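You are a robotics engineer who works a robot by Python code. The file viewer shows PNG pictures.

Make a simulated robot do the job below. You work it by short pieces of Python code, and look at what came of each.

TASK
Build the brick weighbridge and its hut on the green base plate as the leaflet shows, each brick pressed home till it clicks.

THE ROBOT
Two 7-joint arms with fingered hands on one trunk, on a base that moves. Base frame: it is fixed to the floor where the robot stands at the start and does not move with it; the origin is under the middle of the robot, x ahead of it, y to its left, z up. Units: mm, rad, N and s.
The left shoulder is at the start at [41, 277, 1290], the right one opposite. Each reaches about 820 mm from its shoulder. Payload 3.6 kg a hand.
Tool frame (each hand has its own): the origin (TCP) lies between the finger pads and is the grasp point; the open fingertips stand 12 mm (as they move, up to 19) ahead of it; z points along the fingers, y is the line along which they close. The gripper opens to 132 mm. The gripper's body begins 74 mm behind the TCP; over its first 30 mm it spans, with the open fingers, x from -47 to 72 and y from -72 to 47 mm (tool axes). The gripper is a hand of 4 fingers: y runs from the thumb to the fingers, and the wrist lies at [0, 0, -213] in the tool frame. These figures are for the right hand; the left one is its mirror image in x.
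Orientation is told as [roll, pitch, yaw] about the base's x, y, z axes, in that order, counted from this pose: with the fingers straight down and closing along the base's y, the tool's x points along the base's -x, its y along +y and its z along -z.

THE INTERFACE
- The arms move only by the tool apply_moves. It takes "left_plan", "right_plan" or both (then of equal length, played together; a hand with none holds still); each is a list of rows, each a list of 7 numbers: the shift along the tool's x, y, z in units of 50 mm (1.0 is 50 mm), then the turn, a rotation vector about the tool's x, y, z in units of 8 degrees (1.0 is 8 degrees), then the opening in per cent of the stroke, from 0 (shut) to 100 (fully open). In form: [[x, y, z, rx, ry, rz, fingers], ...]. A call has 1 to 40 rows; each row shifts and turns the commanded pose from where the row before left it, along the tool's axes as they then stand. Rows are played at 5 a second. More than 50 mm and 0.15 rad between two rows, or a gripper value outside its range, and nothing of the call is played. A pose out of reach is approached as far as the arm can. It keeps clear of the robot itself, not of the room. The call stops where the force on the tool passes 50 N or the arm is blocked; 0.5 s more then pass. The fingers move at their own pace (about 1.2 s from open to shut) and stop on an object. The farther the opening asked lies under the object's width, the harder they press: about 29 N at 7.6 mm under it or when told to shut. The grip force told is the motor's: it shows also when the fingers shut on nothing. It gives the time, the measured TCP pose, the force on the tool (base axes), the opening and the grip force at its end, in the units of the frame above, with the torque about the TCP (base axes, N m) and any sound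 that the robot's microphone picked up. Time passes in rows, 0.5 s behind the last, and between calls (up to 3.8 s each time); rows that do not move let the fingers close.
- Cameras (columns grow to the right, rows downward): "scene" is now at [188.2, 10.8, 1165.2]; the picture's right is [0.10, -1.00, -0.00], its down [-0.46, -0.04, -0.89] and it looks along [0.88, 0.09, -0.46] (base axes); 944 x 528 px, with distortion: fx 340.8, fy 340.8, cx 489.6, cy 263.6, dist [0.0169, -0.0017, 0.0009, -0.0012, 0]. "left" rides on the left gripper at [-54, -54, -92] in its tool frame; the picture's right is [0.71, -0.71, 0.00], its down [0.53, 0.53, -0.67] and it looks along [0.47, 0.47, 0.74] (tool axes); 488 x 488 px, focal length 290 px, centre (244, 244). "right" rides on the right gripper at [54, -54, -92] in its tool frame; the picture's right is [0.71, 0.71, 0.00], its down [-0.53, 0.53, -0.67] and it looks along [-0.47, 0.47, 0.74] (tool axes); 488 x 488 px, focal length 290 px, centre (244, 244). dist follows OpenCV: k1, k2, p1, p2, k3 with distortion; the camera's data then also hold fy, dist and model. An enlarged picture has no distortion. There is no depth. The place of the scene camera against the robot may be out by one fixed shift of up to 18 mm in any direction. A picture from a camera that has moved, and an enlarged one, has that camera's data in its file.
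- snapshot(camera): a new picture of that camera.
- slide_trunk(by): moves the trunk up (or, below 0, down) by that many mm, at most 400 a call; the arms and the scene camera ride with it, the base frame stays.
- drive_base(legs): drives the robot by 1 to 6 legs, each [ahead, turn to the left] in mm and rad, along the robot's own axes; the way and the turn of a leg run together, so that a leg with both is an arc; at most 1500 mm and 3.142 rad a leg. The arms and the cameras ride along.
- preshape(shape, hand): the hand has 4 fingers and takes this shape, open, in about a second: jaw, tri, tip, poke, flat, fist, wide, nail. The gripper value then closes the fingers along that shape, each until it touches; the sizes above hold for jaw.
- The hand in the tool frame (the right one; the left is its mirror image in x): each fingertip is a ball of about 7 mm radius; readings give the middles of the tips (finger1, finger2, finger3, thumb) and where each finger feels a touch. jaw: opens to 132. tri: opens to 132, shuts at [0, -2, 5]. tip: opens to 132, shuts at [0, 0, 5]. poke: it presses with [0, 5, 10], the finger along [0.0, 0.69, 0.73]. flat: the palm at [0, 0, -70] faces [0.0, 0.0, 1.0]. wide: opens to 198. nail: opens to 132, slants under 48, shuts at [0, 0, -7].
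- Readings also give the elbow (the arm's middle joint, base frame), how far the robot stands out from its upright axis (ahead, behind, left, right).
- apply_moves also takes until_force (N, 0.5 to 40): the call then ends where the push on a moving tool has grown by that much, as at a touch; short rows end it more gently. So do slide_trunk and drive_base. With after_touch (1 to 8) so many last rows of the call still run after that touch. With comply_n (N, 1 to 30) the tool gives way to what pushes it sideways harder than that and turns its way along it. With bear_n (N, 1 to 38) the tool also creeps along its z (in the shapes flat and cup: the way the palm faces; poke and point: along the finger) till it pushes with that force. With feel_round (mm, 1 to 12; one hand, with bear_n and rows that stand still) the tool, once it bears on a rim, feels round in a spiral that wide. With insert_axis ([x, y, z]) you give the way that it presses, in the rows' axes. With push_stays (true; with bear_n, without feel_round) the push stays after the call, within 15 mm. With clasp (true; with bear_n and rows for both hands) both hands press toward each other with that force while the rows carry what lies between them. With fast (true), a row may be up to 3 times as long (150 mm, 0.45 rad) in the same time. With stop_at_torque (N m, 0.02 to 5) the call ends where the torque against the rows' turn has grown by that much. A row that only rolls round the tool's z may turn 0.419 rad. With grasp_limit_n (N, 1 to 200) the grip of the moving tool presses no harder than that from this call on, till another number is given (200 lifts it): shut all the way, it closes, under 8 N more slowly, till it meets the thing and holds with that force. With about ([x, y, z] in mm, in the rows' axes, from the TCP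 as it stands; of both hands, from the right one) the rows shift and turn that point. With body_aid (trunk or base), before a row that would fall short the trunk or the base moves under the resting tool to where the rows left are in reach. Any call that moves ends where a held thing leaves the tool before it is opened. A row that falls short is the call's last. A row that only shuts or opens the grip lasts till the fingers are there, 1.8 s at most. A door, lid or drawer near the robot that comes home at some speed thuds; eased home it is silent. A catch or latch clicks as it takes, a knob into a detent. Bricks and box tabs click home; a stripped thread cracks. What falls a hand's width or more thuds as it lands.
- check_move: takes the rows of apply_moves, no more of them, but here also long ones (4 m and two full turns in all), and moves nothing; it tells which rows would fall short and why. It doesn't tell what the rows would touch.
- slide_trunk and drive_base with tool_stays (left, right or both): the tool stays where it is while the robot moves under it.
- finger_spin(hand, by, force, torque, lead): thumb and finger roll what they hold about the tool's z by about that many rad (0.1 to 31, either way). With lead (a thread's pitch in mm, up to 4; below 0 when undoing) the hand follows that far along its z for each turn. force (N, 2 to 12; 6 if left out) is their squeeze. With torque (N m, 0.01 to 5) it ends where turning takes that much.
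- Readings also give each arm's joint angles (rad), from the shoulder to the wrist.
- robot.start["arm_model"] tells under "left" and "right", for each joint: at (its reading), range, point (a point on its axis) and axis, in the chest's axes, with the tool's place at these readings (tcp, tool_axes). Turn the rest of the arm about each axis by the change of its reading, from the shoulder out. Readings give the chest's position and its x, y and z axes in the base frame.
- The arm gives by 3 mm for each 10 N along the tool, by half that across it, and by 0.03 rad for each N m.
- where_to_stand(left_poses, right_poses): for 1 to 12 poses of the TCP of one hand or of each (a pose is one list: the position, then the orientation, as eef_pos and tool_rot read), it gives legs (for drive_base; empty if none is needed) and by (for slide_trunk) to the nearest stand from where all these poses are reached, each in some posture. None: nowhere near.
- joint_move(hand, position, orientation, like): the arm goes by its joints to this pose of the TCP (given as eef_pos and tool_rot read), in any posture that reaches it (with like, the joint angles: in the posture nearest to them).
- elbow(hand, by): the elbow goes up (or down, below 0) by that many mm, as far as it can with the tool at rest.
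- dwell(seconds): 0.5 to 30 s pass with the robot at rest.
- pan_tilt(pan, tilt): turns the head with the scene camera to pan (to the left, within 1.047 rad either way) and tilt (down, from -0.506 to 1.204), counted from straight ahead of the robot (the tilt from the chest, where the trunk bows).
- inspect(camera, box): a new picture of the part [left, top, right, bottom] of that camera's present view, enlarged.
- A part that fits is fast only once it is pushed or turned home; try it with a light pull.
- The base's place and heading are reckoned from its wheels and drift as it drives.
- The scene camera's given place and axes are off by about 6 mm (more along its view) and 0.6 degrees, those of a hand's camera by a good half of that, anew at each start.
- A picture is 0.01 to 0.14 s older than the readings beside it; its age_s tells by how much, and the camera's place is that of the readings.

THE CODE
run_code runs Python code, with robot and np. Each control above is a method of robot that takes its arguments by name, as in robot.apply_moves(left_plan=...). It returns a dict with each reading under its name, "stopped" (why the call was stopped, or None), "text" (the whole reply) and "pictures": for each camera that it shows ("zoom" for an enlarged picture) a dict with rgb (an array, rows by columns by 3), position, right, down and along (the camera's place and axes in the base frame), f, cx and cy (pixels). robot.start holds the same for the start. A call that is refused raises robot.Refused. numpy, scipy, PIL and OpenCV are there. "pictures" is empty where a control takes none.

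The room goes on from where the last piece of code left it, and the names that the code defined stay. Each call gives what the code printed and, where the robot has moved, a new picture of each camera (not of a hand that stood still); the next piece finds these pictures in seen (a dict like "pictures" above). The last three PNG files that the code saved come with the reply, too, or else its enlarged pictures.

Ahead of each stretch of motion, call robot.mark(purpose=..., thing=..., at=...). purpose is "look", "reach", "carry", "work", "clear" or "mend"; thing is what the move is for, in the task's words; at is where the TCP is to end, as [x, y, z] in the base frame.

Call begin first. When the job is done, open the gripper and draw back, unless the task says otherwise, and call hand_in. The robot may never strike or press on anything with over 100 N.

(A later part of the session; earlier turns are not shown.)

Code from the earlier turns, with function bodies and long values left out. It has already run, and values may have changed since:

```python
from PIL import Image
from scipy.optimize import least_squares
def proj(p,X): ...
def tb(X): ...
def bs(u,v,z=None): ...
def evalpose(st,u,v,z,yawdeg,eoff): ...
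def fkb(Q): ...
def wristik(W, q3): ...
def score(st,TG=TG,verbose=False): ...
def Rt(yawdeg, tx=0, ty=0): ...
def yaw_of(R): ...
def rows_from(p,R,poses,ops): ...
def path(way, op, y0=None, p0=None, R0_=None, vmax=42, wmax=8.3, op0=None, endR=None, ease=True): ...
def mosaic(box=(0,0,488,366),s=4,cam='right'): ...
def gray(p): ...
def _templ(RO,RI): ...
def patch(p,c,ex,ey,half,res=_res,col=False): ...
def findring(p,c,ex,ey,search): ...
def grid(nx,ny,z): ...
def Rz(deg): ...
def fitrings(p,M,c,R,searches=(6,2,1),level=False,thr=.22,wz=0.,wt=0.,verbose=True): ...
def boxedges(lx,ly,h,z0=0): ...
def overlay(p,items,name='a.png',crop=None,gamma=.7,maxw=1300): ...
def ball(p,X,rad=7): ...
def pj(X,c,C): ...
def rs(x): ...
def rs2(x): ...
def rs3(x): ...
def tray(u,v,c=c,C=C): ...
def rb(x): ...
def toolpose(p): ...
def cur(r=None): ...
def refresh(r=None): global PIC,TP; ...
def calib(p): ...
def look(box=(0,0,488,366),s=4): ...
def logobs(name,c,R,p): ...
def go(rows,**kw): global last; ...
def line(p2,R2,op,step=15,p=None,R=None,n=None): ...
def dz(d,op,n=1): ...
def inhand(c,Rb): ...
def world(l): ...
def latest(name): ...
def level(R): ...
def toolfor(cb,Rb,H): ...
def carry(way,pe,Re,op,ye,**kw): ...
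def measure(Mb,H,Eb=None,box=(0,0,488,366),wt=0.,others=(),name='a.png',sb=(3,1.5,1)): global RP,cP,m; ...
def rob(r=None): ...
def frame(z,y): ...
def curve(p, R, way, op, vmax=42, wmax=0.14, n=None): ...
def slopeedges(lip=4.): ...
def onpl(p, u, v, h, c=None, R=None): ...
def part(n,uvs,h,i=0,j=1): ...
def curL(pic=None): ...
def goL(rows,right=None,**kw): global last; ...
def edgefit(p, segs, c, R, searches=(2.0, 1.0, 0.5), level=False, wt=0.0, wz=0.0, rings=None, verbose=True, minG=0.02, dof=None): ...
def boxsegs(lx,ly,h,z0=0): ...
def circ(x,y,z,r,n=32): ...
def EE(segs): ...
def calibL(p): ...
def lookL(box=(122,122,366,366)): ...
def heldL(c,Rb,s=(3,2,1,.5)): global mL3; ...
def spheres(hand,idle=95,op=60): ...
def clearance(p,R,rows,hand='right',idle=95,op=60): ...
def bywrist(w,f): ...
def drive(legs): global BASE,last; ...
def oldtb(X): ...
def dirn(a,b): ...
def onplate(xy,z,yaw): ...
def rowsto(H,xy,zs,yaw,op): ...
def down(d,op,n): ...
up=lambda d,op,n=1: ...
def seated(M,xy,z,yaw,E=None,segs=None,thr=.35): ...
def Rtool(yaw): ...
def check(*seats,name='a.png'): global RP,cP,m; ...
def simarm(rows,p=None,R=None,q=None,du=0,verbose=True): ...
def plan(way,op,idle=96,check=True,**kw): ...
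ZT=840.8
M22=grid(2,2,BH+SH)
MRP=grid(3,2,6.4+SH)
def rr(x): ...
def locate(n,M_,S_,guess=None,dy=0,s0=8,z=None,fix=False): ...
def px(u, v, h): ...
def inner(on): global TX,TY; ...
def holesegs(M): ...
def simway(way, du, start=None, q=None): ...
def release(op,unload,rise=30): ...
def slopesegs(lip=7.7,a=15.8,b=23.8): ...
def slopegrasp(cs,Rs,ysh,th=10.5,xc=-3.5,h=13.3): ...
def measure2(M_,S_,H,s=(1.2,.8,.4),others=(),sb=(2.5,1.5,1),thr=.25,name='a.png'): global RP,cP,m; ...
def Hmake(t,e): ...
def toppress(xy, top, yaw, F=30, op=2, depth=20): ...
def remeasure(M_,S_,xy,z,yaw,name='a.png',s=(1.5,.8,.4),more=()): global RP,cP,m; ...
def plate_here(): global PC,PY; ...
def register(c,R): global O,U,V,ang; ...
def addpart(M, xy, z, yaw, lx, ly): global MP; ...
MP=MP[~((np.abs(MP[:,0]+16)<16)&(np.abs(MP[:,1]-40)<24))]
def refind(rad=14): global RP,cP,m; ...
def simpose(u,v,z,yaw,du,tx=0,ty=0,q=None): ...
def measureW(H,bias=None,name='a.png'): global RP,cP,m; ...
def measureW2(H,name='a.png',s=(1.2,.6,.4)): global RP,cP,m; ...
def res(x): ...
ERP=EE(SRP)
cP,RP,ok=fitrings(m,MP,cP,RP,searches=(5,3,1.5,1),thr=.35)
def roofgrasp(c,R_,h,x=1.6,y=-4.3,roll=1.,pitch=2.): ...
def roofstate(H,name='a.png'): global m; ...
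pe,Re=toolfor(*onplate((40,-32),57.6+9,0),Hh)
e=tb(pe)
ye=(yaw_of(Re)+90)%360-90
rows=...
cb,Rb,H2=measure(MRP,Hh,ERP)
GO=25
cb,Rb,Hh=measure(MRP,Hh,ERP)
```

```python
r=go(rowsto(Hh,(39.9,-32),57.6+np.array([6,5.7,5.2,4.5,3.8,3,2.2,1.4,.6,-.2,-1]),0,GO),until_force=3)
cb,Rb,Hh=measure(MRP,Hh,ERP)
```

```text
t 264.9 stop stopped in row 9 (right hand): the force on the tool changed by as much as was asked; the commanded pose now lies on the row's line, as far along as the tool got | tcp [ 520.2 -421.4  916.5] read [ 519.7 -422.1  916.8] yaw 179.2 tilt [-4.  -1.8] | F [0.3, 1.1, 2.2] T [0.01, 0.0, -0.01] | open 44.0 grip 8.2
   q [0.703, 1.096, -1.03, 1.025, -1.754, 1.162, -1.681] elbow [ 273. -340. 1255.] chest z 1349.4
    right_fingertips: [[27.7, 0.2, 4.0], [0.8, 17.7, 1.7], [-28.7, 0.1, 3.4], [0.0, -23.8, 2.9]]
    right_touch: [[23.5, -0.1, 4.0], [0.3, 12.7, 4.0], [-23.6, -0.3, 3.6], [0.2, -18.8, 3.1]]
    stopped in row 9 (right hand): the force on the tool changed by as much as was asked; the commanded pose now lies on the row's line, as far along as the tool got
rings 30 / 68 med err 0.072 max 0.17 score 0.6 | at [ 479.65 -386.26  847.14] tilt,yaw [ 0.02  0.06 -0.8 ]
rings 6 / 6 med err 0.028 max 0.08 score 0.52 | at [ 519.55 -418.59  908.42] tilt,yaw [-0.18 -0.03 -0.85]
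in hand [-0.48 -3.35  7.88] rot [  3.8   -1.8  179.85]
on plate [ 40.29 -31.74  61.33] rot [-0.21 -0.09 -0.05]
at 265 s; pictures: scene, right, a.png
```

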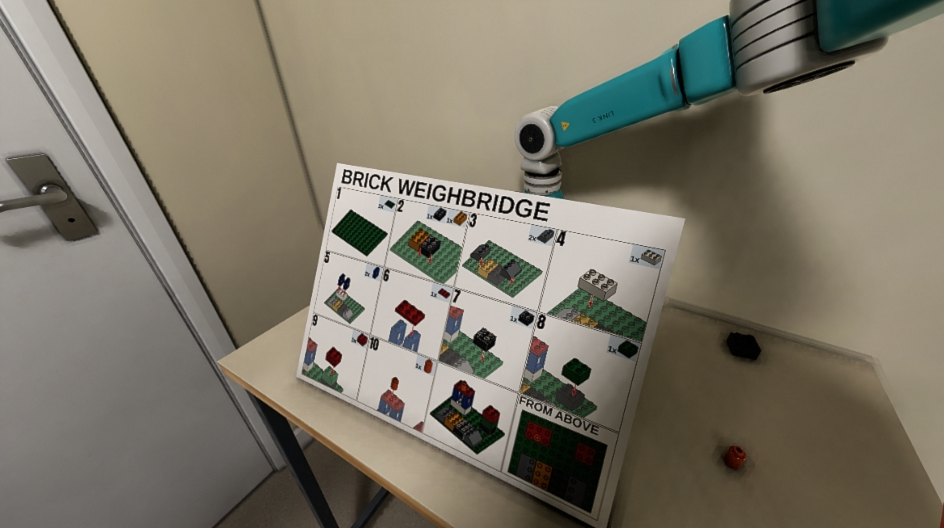

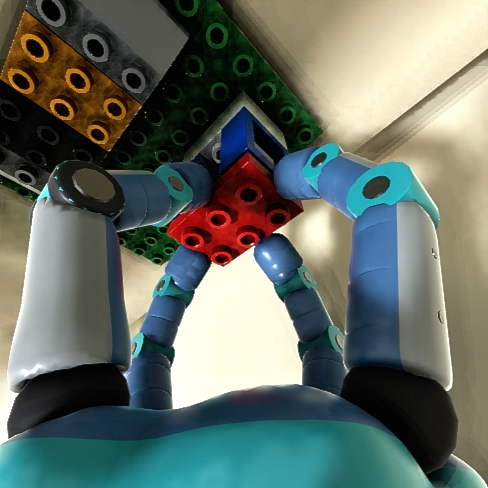

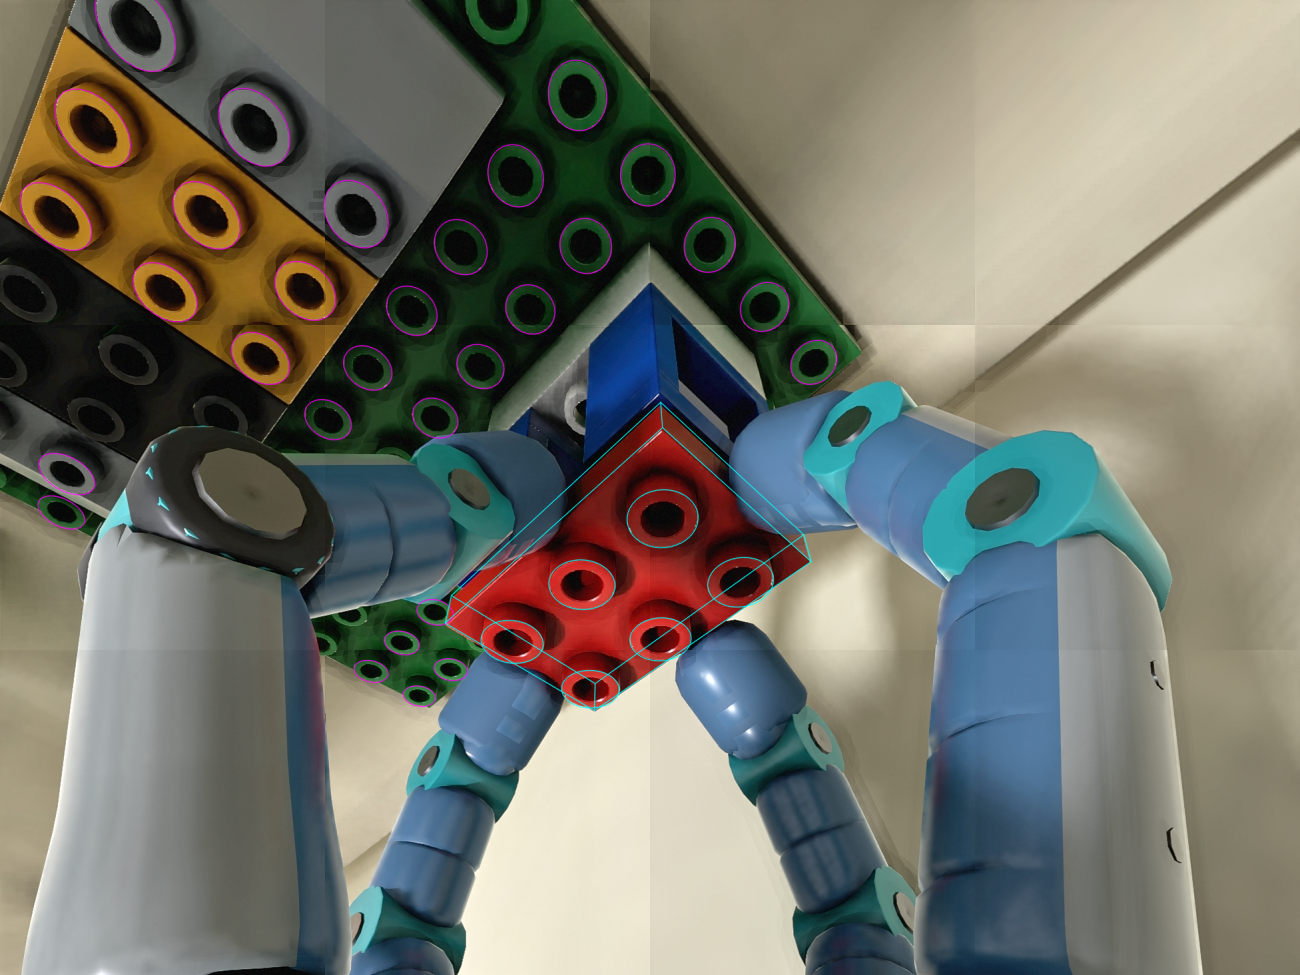

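```python
robot.mark(purpose='work',thing='red roof plate (press home)',at=[float(x) for x in toolfor(*onplate((40,-32),57.6,0),Hh)[0]])
r=go(down(12,GO,11),until_force=20,grasp_limit_n=20)
cb,Rb,Hh=measure(MRP,Hh,ERP,sb=(4,2,1))
```

```text
t 267.5 stop None | tcp [ 519.9 -421.6  916. ] read [ 520.  -422.3  913.1] yaw 179.0 tilt [-4.1 -1.5] | F [-2.7, 0.0, 18.6] T [-0.04, -0.06, 0.02] | open 44.0 grip 19.9
   q [0.703, 1.084, -1.031, 1.004, -1.756, 1.152, -1.688] elbow [ 274. -338. 1250.] chest z 1349.8
    right_fingertips: [[26.9, -0.1, 3.3], [0.2, 16.1, -0.7], [-27.9, 0.0, 3.9], [-0.3, -21.9, 1.8]]
    right_touch: [[22.5, -1.0, 3.6], [-0.5, 13.1, 4.8], [-24.0, -0.3, 3.6], [-0.5, -19.0, 1.2]]
rings 32 / 68 med err 0.074 max 0.31 score 0.6 | at [ 479.27 -386.38  849.44] tilt,yaw [ 0.04  0.09 -0.79]
rings 6 / 6 med err 0.029 max 0.07 score 0.51 | at [ 519.44 -418.49  908.95] tilt,yaw [ 4.63 -0.46 -0.72]
in hand [-0.29 -3.62  6.82] rot [   8.76   -2.01 -179.83]
on plate [ 40.51 -31.52  59.59] rot [ 4.6  -0.55  0.07]
at 268 s; pictures: scene, left, a.png
```

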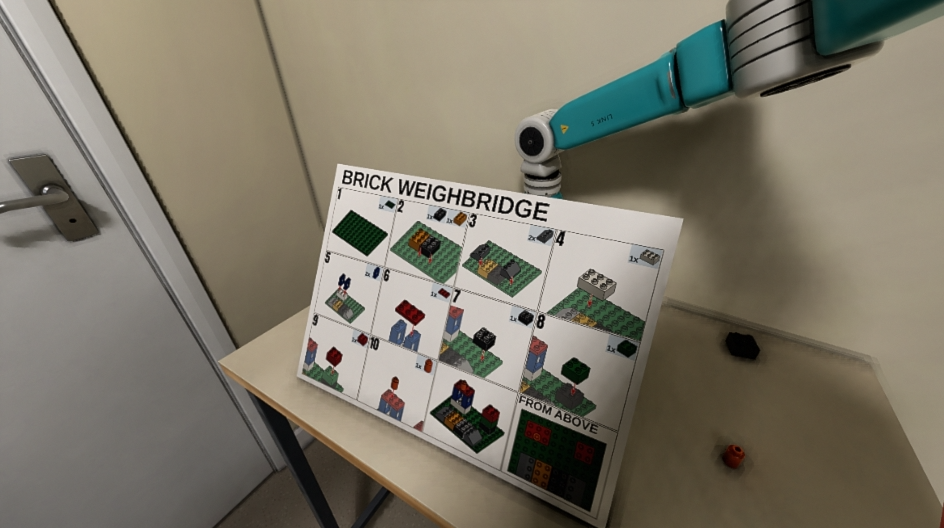

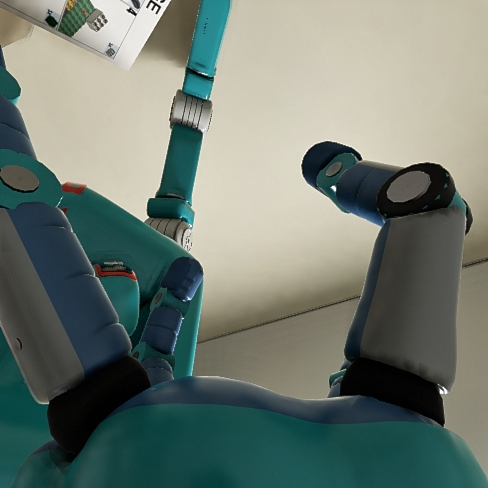

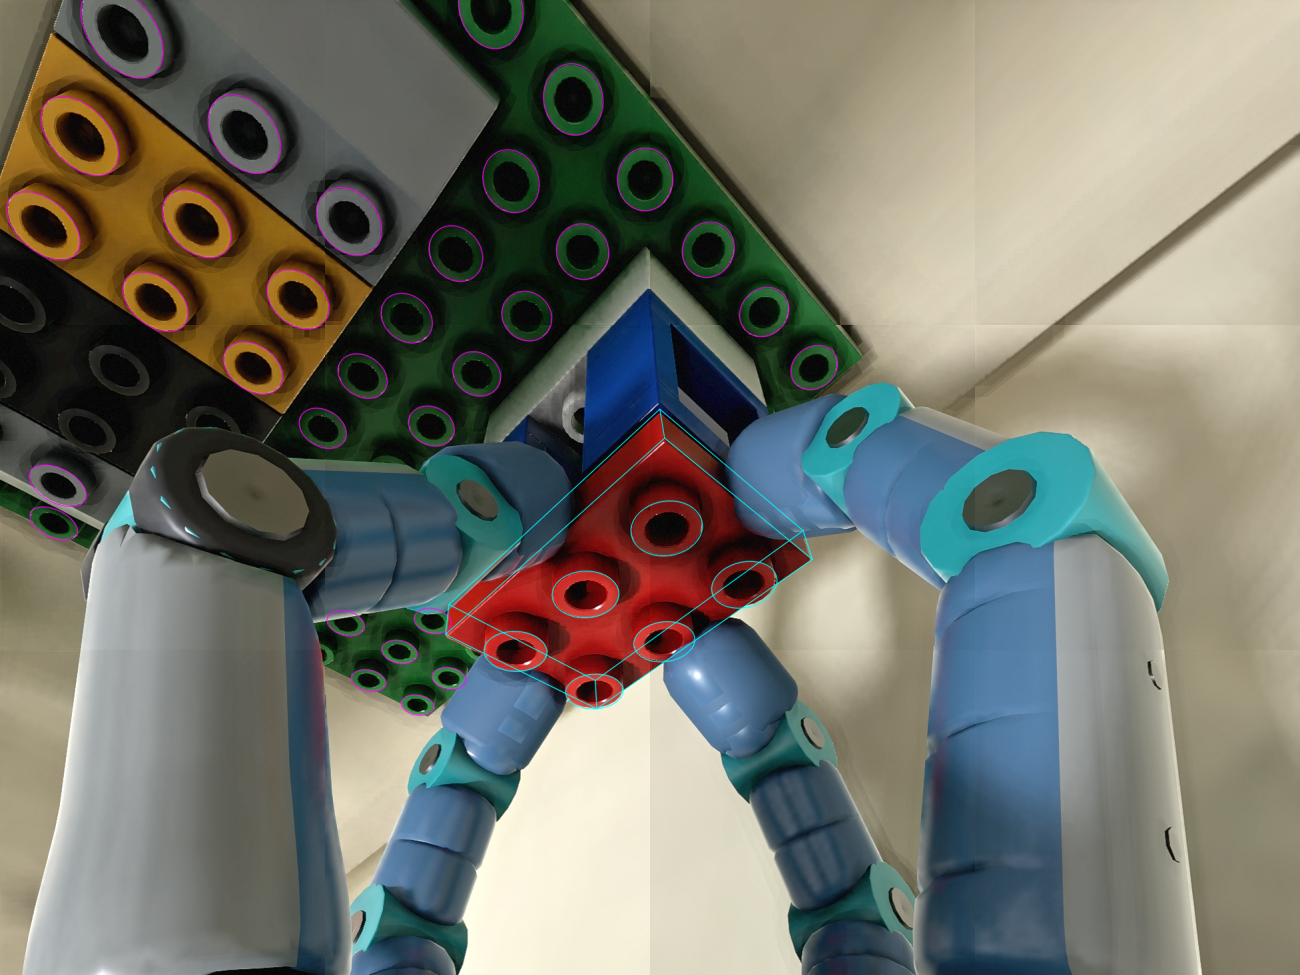

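```python
r=release(42,7,rise=22)
m=look();cP,RP,ok=fitrings(m,MP,cP,RP,searches=(6,3,1.5,1),thr=.35)
it=seated(MRP,(40,-32),58.8,0,ERP);overlay(m,[it],crop='auto')
```

```text
t 269.7 stop None | tcp [ 519.8 -420.9  933.8] read [ 520.4 -422.6  933.7] yaw 179.1 tilt [-3.7 -1.8] | F [0.4, -0.5, -0.3] T [-0.02, 0.0, 0.05] | open 55.8 grip 0.1
   q [0.712, 1.136, -1.025, 1.082, -1.744, 1.19, -1.658] elbow [ 268. -342. 1264.] chest z 1348.2
    right_fingertips: [[33.8, 0.9, 5.2], [0.7, 33.3, 4.5], [-34.2, -0.4, 4.6], [0.7, -33.5, 4.7]]
rings 32 / 68 med err 0.047 max 0.21 score 0.61 | at [ 479.67 -386.34  847.75] tilt,yaw [ 0.07  0.06 -0.83]
  seat (40, -32) rings 6 off [0.33 0.46 0.54] rot [ 4.27 -0.38 -0.1 ]
at 270 s; pictures: scene, right, left, a.png
```

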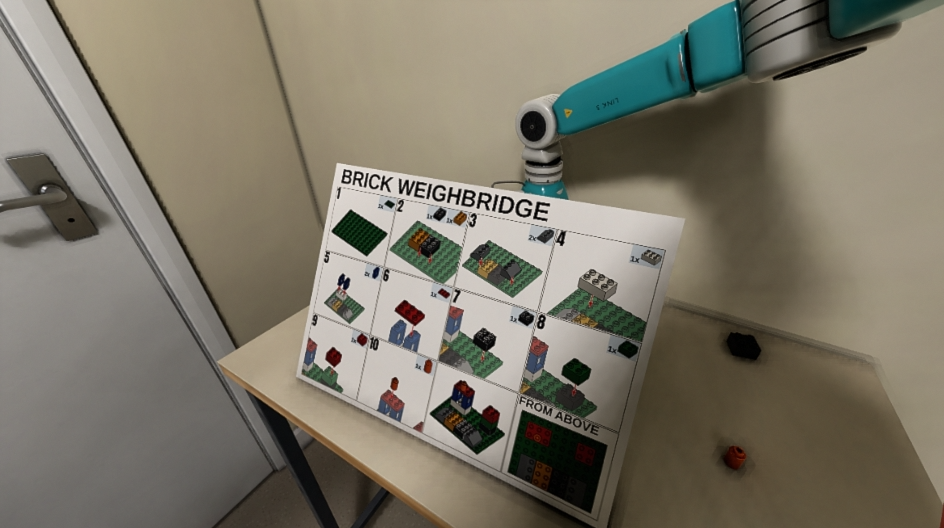

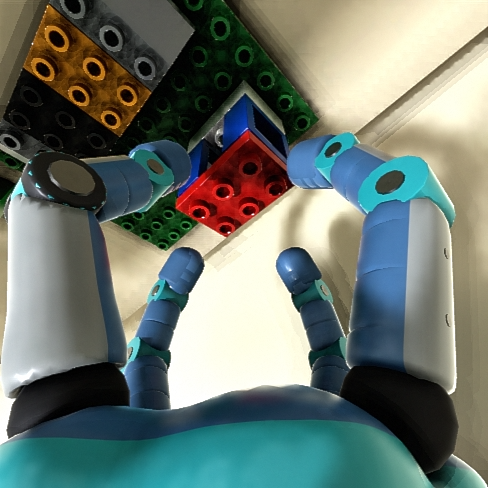

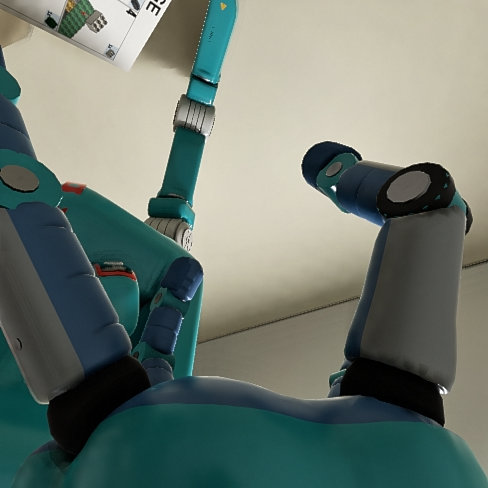

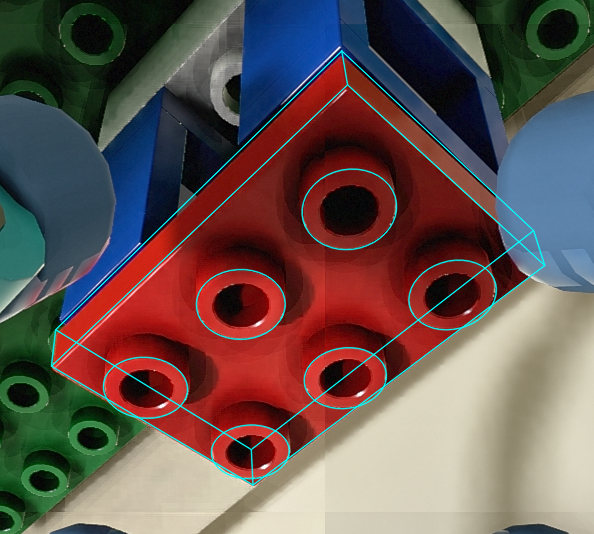

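```python
r=toppress((40,-30.5),73.5,180,F=24,depth=22)
m=look();cP,RP,ok=fitrings(m,MP,cP,RP,searches=(6,3,1.5,1),thr=.35)
print(np.round(RP.T@(cur()[0]-cP),1))
c0,R0_=onplate((40,-32),57.6,0)
overlay(m,[(c0,R0_,MRP,ERP,(0,255,255))],crop='auto');im=Image.open('a.png');im.resize((im.width*2,im.height*2),Image.LANCZOS).save('a.png')
```

```text
t 273.3 stop None | tcp [ 521.  -417.3  925.4] read [ 519.2 -417.6  924. ] yaw 179.2 tilt [-0.3  0.5] | F [-2.9, 1.8, 19.0] T [0.1, 0.06, 0.01] | open 6.5 grip 12.0
   q [0.682, 1.121, -0.991, 1.031, -1.677, 1.15, -1.737] elbow [ 268. -342. 1255.] chest z 1348.4
    right_fingertips: [[6.6, 0.0, 4.6], [0.2, 6.9, 2.4], [-5.9, 0.2, 4.2], [-0.3, -7.8, 4.0]]
    right_touch: [-, -, -, [-0.5, -8.4, 8.1]]
rings 37 / 68 med err 0.056 max 0.16 score 0.61 | at [ 481.38 -389.26  847.68] tilt,yaw [-0.13  0.02 -1.27]
[ 40.2 -27.3  77.7]
at 273 s; pictures: scene, right, left, a.png
```

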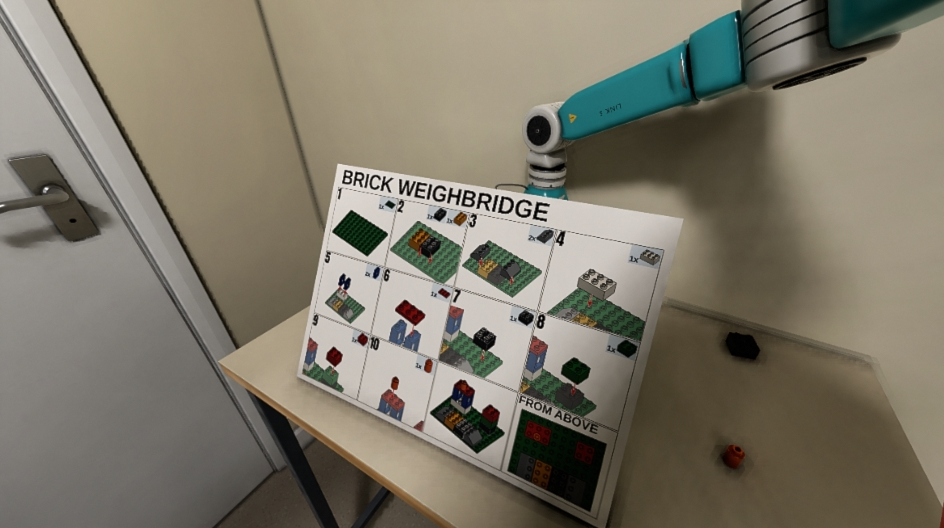

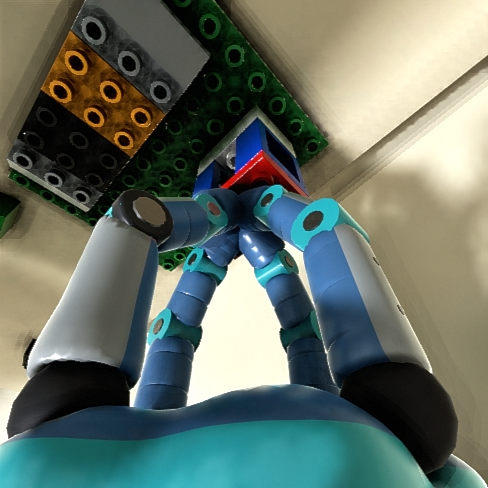

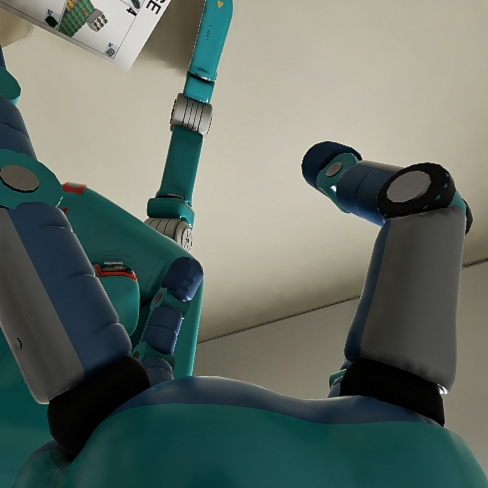

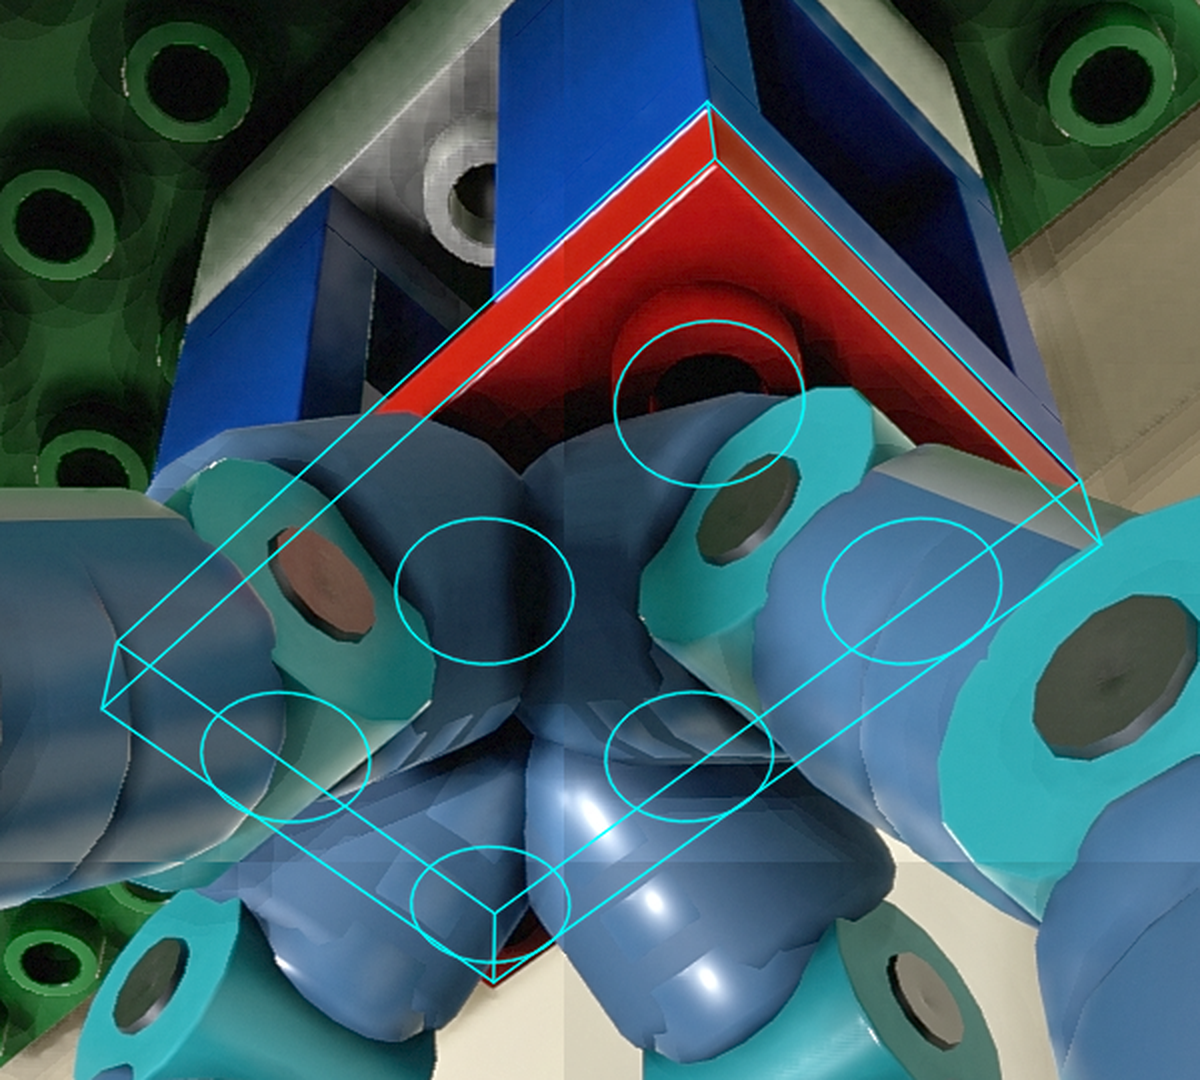

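```python
r=go(down(6,2,6),until_force=13)
m=look();cP,RP,ok=fitrings(m,MP,cP,RP,searches=(6,3,1.5,1),thr=.35)
print(np.round(RP.T@(cur()[0]-cP),1))
c0,R0_=onplate((40,-32),57.6,0)
overlay(m,[(c0,R0_,MRP,ERP,(0,255,255))],crop='auto');im=Image.open('a.png');im.resize((im.width*2,im.height*2),Image.LANCZOS).save('a.png')
```

```text
t 275.0 stop None | tcp [ 521.1 -417.7  923.6] read [ 519.4 -417.7  923.6] yaw 178.9 tilt [0.  0.5] | F [-5.3, 1.3, 28.5] T [0.16, 0.1, 0.03] | open 6.4 grip 11.8
   q [0.686, 1.11, -0.99, 1.009, -1.672, 1.154, -1.751] elbow [ 268. -341. 1252.] chest z 1348.8
    right_fingertips: [[6.6, 0.0, 4.6], [0.2, 6.9, 2.4], [-5.9, 0.2, 4.2], [-0.3, -8.5, 2.2]]
    right_touch: [-, -, -, [0.2, -6.8, 9.4]]
    heard: click
rings 35 / 68 med err 0.051 max 0.2 score 0.62 | at [ 481.45 -389.43  846.32] tilt,yaw [ 0.02  0.   -1.44]
[ 40.3 -27.3  77.3]
at 275 s; pictures: scene, left, a.png
```

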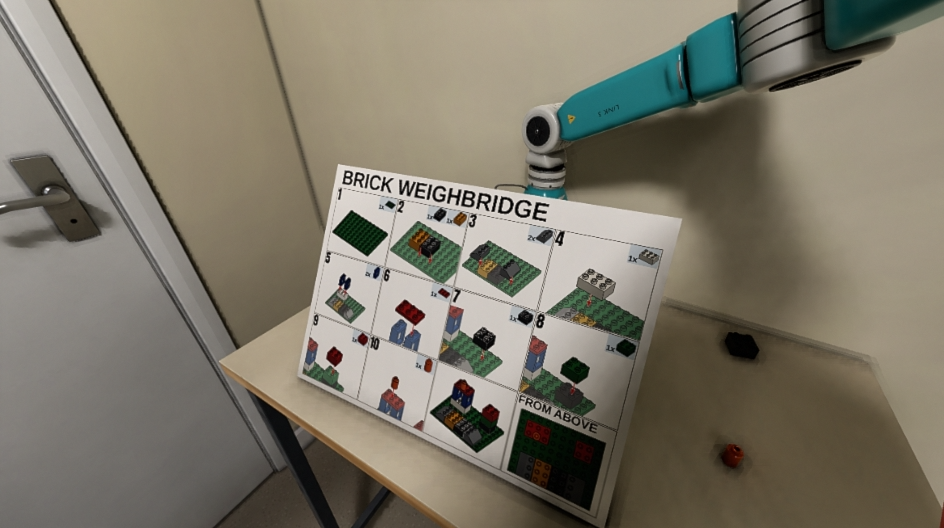

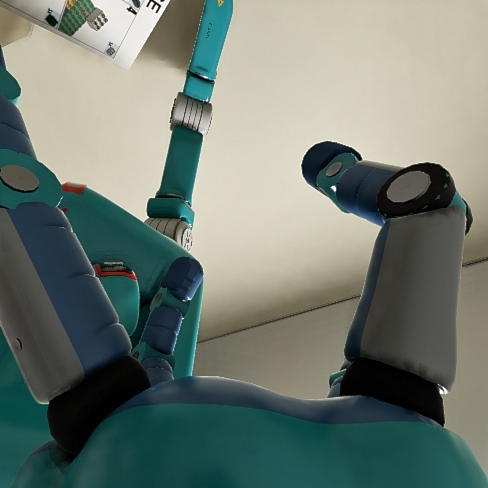

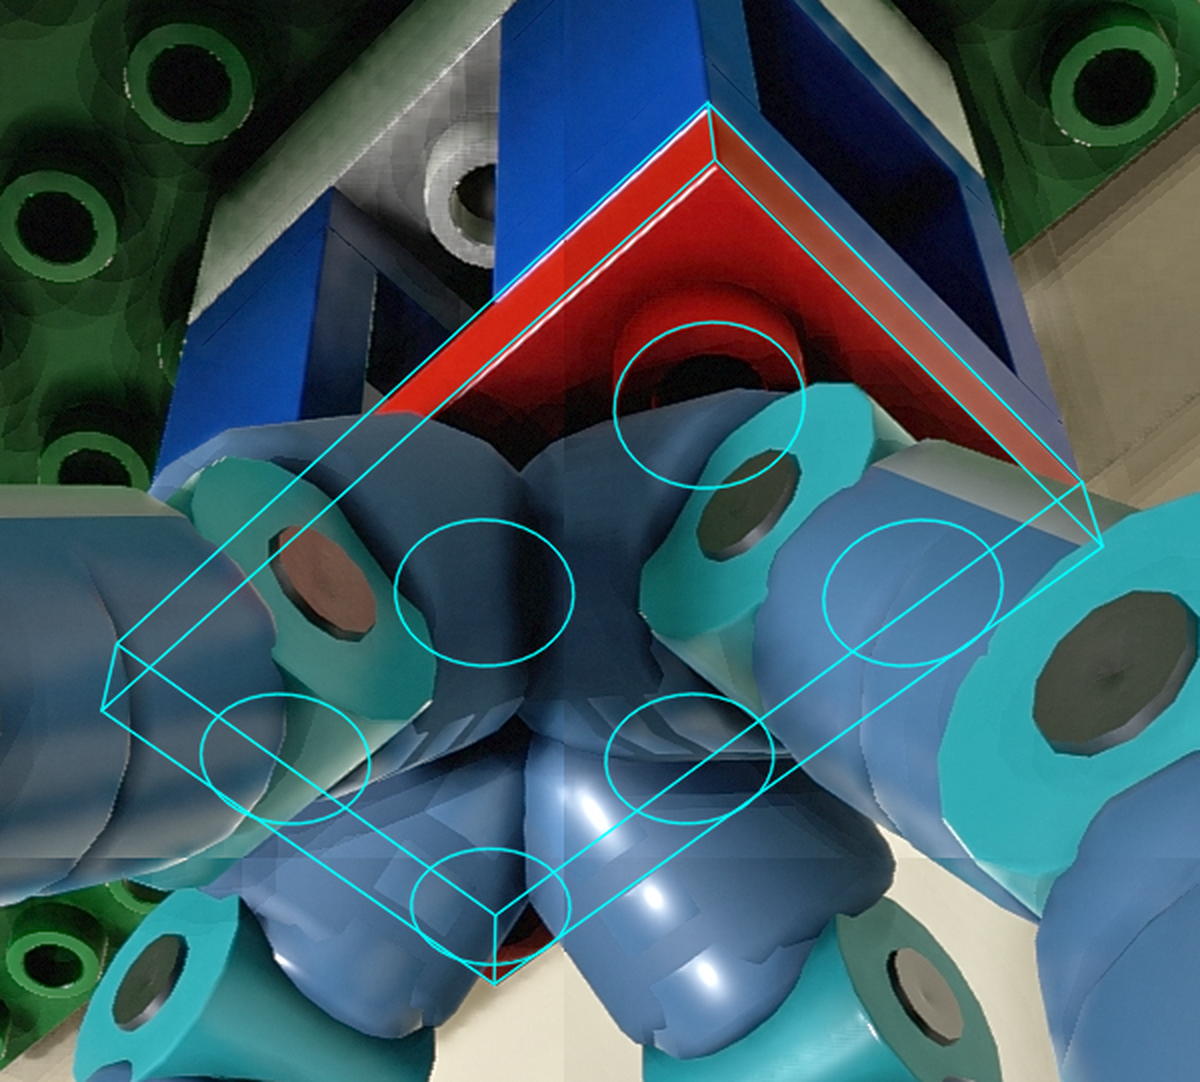

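```python
robot.mark(purpose='clear',thing='red roof plate',at=[float(x) for x in cur()[0]+[0,0,25]])
r=go(up(13,2,2)+up(20,34,3))
addpart(MRP,(40,-32),57.6,0,48,32);MPr=MP.copy();MP=MP[MP[:,2]<60]
check((MRP,(40,-32),57.6,0,ERP));plate_here()
rows=plan([[420,-405,945,184],[260,-410,915,192],[182,-420,888,195]],34,idle=30,endR=Rt(195,-3,0))
print(np.round(Rz(0).T@Rt(195,-3,0)[:,2],2))
```

```text
t 276.4 stop None | tcp [ 519.4 -419.   941.7] read [ 519.6 -419.   941.4] yaw 179.1 tilt [-0.1 -0. ] | F [0.8, 0.6, 1.1] T [0.01, -0.01, 0.0] | open 45.2 grip 0.1
   q [0.695, 1.162, -0.988, 1.089, -1.669, 1.187, -1.71] elbow [ 260. -345. 1266.] chest z 1348.8
    right_fingertips: [[29.3, 0.5, 5.3], [0.3, 29.6, 6.0], [-28.7, 0.4, 5.7], [0.6, -28.6, 5.0]]
rings 35 / 62 med err 0.042 max 0.28 score 0.62 | at [ 478.95 -390.96  846.49] tilt,yaw [ 0.   -0.02 -1.97]
  seat (40, -32) rings 5 off [0.23 0.2  0.42] rot [ 0.11 -0.18 -0.16]
  tcp on plate [ 41.4 -26.7  95.2]
plate at [ 479. -391.] -1.97
10 rows; clear of leaflet 127 (row 4 ) of wall 9 (row 9 )
sim: err 0.0 arm-leaflet 138 elbow-wall 48 min|q6| 0.31 margin 0.7 end q [-0.1   1.73 -1.15  1.77 -1.81  0.31 -1.73] elbow [  91. -375. 1374.]
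every row is in reach
[ 0.01 -0.05 -1.  ]
at 276 s; pictures: scene, right, left, a.png
```

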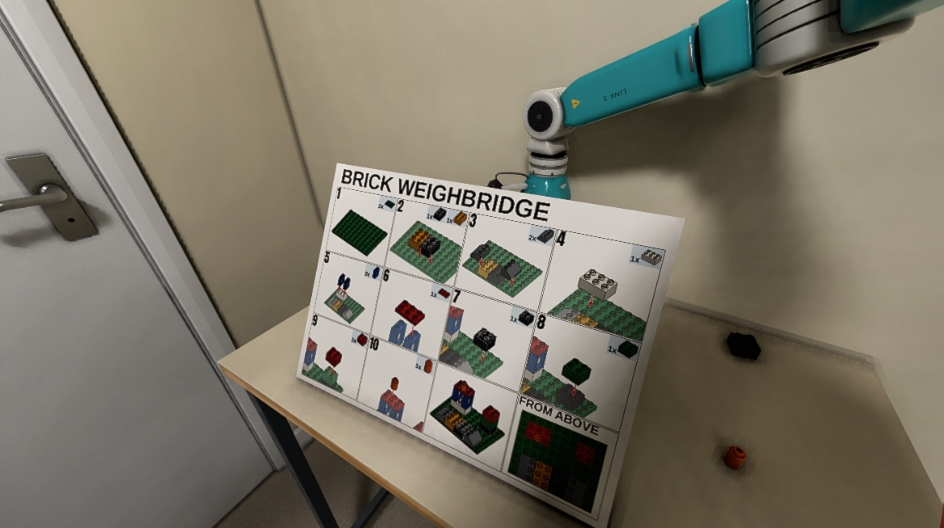

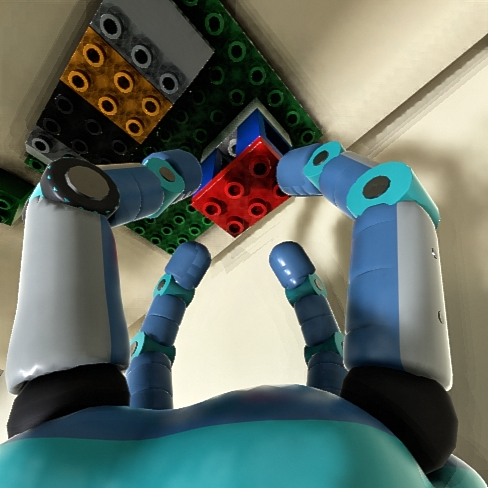

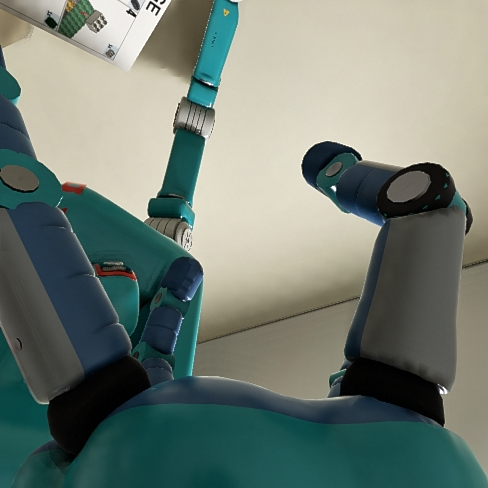

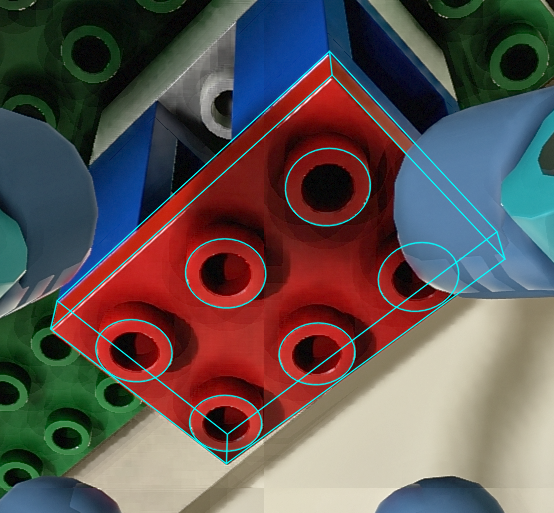

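```python
robot.mark(purpose='reach',thing='black 2x2 brick',at=[float(x) for x in bs(180,-427,ZT+19)])
r=go(rows)
S22=boxsegs(31.4,31.4,19.2);E22=EE(S22)
m=look();overlay(m,[(bs(180,-427,841.3),Rz(15),M22,E22,(0,255,255))],gamma=.5)
```

```text
t 279.5 stop None | tcp [ 183.9 -420.4  889.3] read [ 183.3 -419.9  888.2] yaw 194.9 tilt [-2.9  0.1] | F [-0.4, 0.0, 0.6] T [-0.04, 0.0, -0.01] | open 45.3 grip 0.0
   q [-0.099, 1.74, -1.141, 1.77, -1.784, 0.314, -1.754] elbow [  89. -375. 1376.] chest z 1348.8
    right_fingertips: [[29.3, 0.5, 5.3], [0.3, 29.6, 6.0], [-28.7, 0.4, 5.7], [0.6, -28.6, 5.0]]
at 280 s; pictures: scene, right, a.png
```

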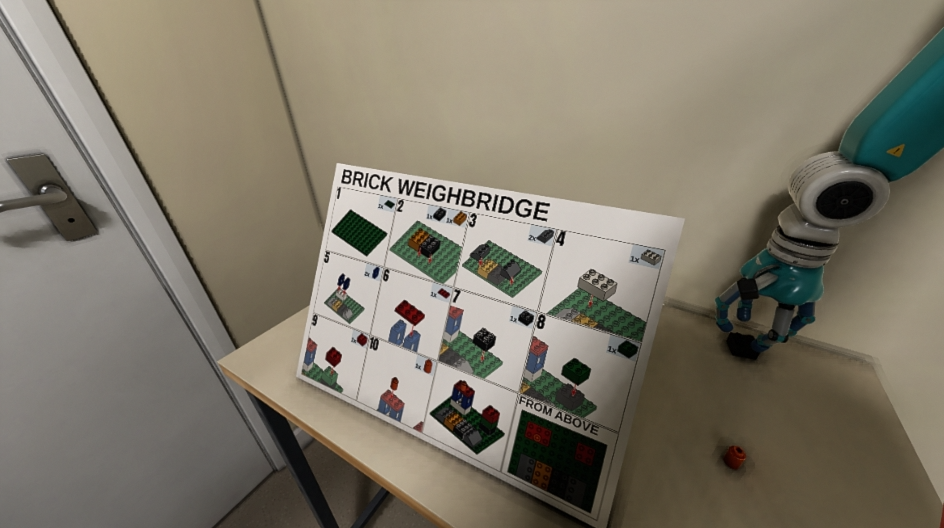

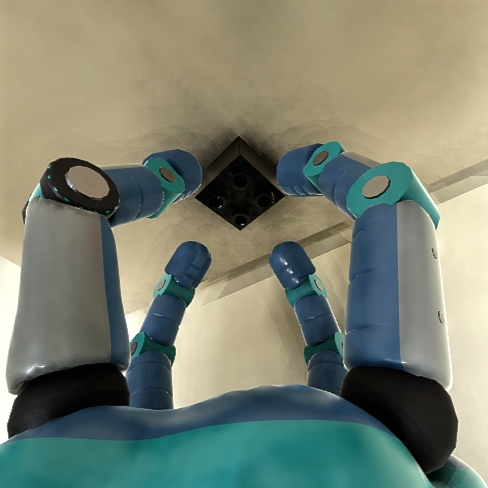

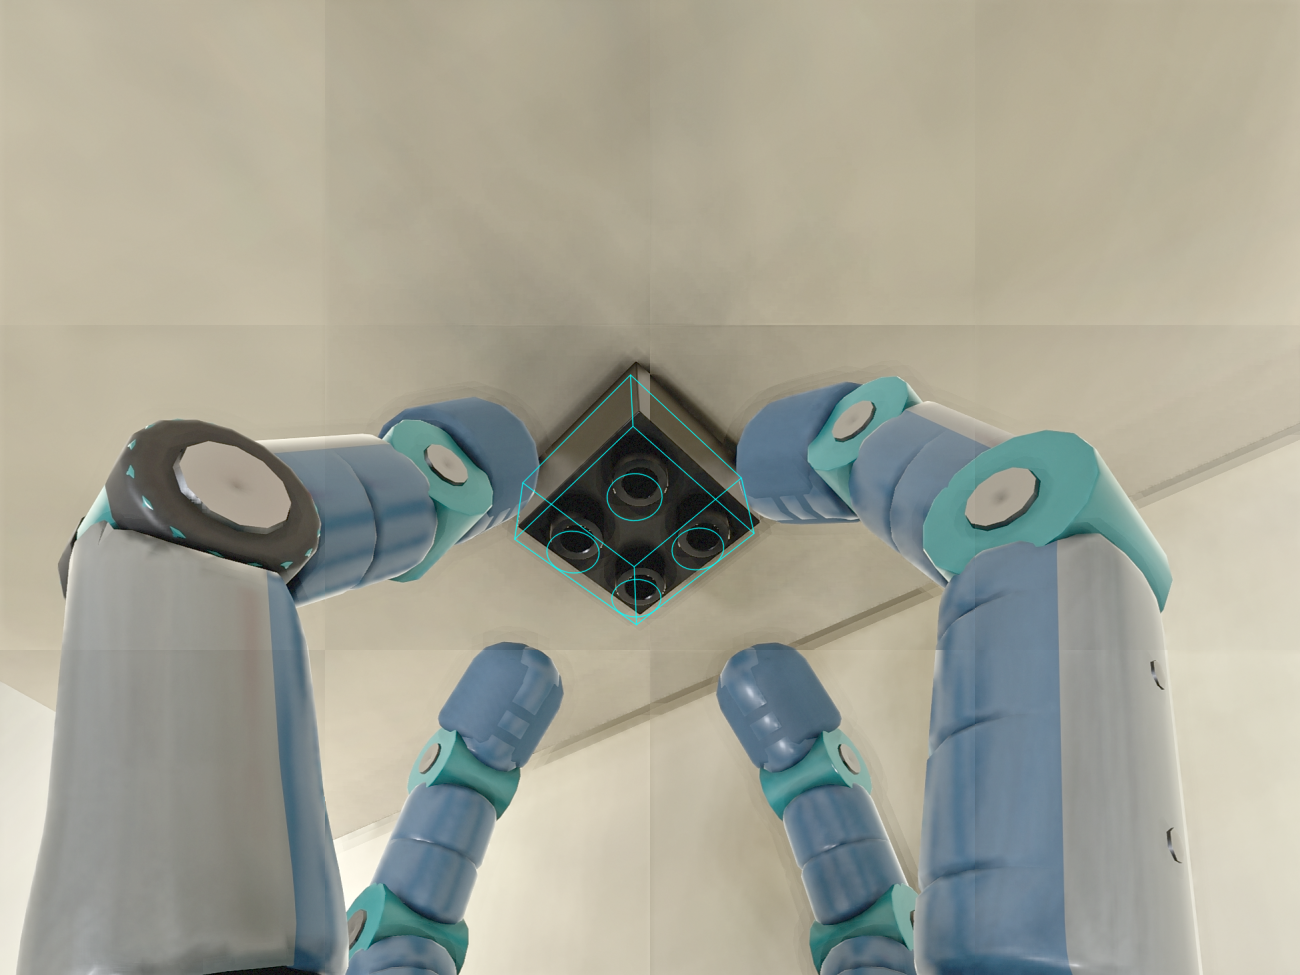

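```python
k=m['rgb'].shape[1]/1300
uv=np.array([(636,362),(638,411),(519,528),(640,614),(760,521)])*k
Mm=np.array([[15.7,15.7,0],[15.7,15.7,19.2],[-15.7,15.7,19.2],[-15.7,-15.7,19.2],[15.7,-15.7,19.2]])
def res(x): return (proj(m,x[:3]+Mm@Rz(x[3]).T)-uv).ravel()
o=least_squares(res,np.r_[bs(182,-425,841),15]);c=o.x[:3];R_=Rz(o.x[3]);print(np.round(tb(c),1),o.x[3],np.abs(o.fun).max())
for on in (True,False):
    inner(on);cb,Rb,ok=fitrings(m,M22,c,R_,searches=(1.5,1),level=True,thr=.1)
cb,Rb=edgefit(m,S22,c,R_,searches=(.8,.5,.4),level=True,minG=.008);H=inhand(cb,Rb)
overlay(m,[(cb,Rb,M22,E22,(0,255,255))],gamma=.45,crop='auto');im=Image.open('a.png');im.resize((im.width*2,im.height*2),Image.LANCZOS).save('a.png')
```

```text
[ 181.9 -425.6  840.5] 15.005106425801701 1.474461727351013
rings 4 / 4 med err 0.055 max 0.1 score 0.5 | at [ 182.06 -425.25  840.93] tilt,yaw [-0.01  0.   14.43]
rings 4 / 4 med err 0.055 max 0.07 score 0.42 | at [ 182.33 -424.71  841.66] tilt,yaw [ 0.   -0.   14.42]
edges 160 / 225 med 0.048 | at [ 182.19 -425.09  841.37] tilt,yaw [-0.01  0.01 14.45]
in hand [-2.88  1.61 48.12] rot [  2.94   0.1  179.55]
at 280 s; pictures: a.png
```

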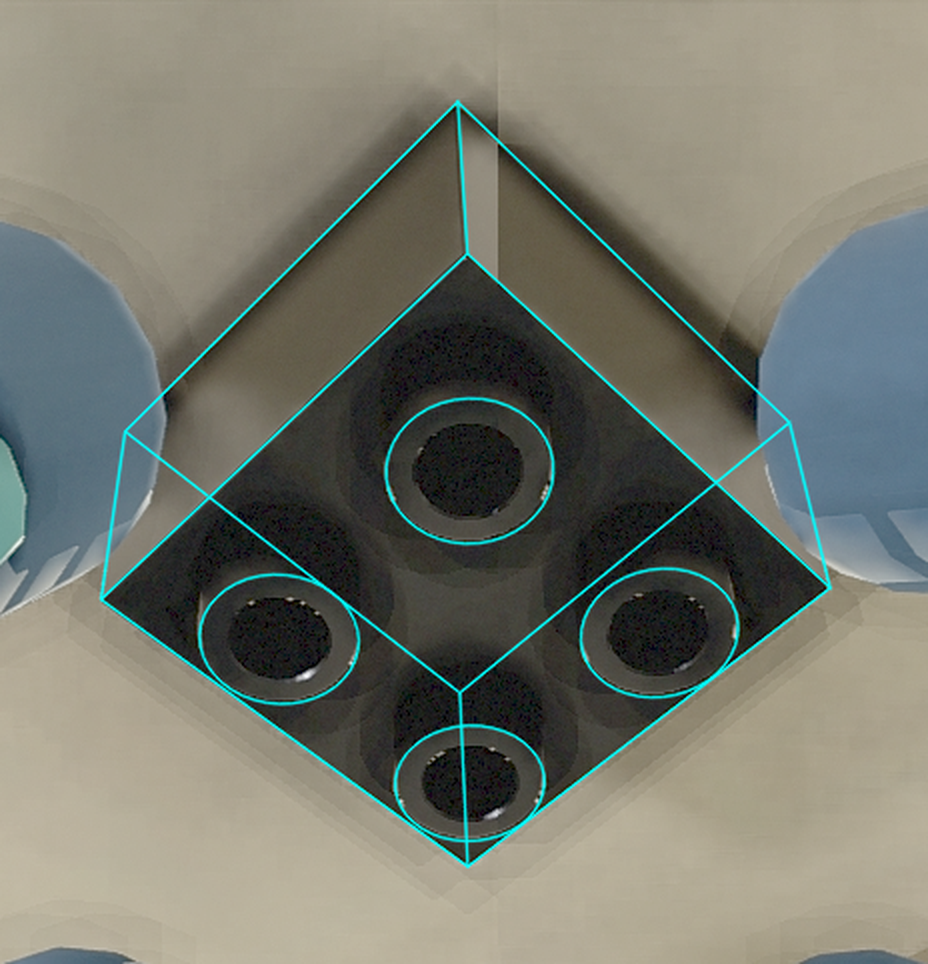

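```python
Rg=Rt(194.45,-2.5,0);pg=cb+[0,0,14.6]-5*Rg[:,2];cw,Rw=cb.copy(),Rb.copy()
GO=14
r=go(line(pg,Rg,34,n=4)+[[0,0,0,0,0,0,34]]+[[0,0,0,0,0,0,GO]]*2,grasp_limit_n=12)
def fit22(c,R_,black=False,s=(3,1.5,1)):
    inner(black);c,R_,ok=fitrings(m,M22,c,R_,searches=s,thr=.15,wt=.1);inner(False)
    return c,R_
m=look();cb,Rb=fit22(cw,Rw,True,(4,2,1));H=inhand(cb,Rb)
cb,Rb=edgefit(m,S22+holesegs(M22),cb,Rb,searches=(.6,.4),minG=.008);Hh=inhand(cb,Rb)
overlay(m,[(cb,Rb,M22,E22,(0,255,255))],gamma=.45,crop='auto');im=Image.open('a.png');im.resize((im.width*2,im.height*2),Image.LANCZOS).save('a.png')
```

```text
t 281.8 stop None | tcp [ 181.6 -423.2  859.8] read [ 181.1 -423.3  860.7] yaw 194.5 tilt [-2.4 -0.2] | F [-0.1, -0.5, 0.1] T [-0.02, -0.01, -0.01] | open 29.7 grip 12.1
   q [-0.082, 1.644, -1.15, 1.667, -1.742, 0.328, -1.826] elbow [  90. -376. 1346.] chest z 1348.8
    right_mean force: [0.11, -0.05, -0.02]
    right_fingertips: [[20.4, -0.2, 4.9], [-0.5, 19.7, 3.3], [-20.3, 0.4, 4.6], [0.1, -20.5, 3.6]]
    right_touch: [[15.4, -0.5, 4.9], [0.0, 15.7, 3.2], [-15.5, 0.2, 4.8], [0.3, -16.0, 4.8]]
rings 4 / 4 med err 0.042 max 0.07 score 0.5 | at [ 181.57 -424.21  842.  ] tilt,yaw [-1.81 -0.08 14.35]
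in hand [-0.19  0.2  17.81] rot [  0.6   -0.32 179.88]
edges 210 / 321 med 0.077 | at [ 181.47 -424.44  842.02] tilt,yaw [-2.25  0.34 14.4 ]
in hand [-0.35  0.4  17.8 ] rot [  0.15   0.09 179.96]
at 282 s; pictures: scene, right, a.png
```

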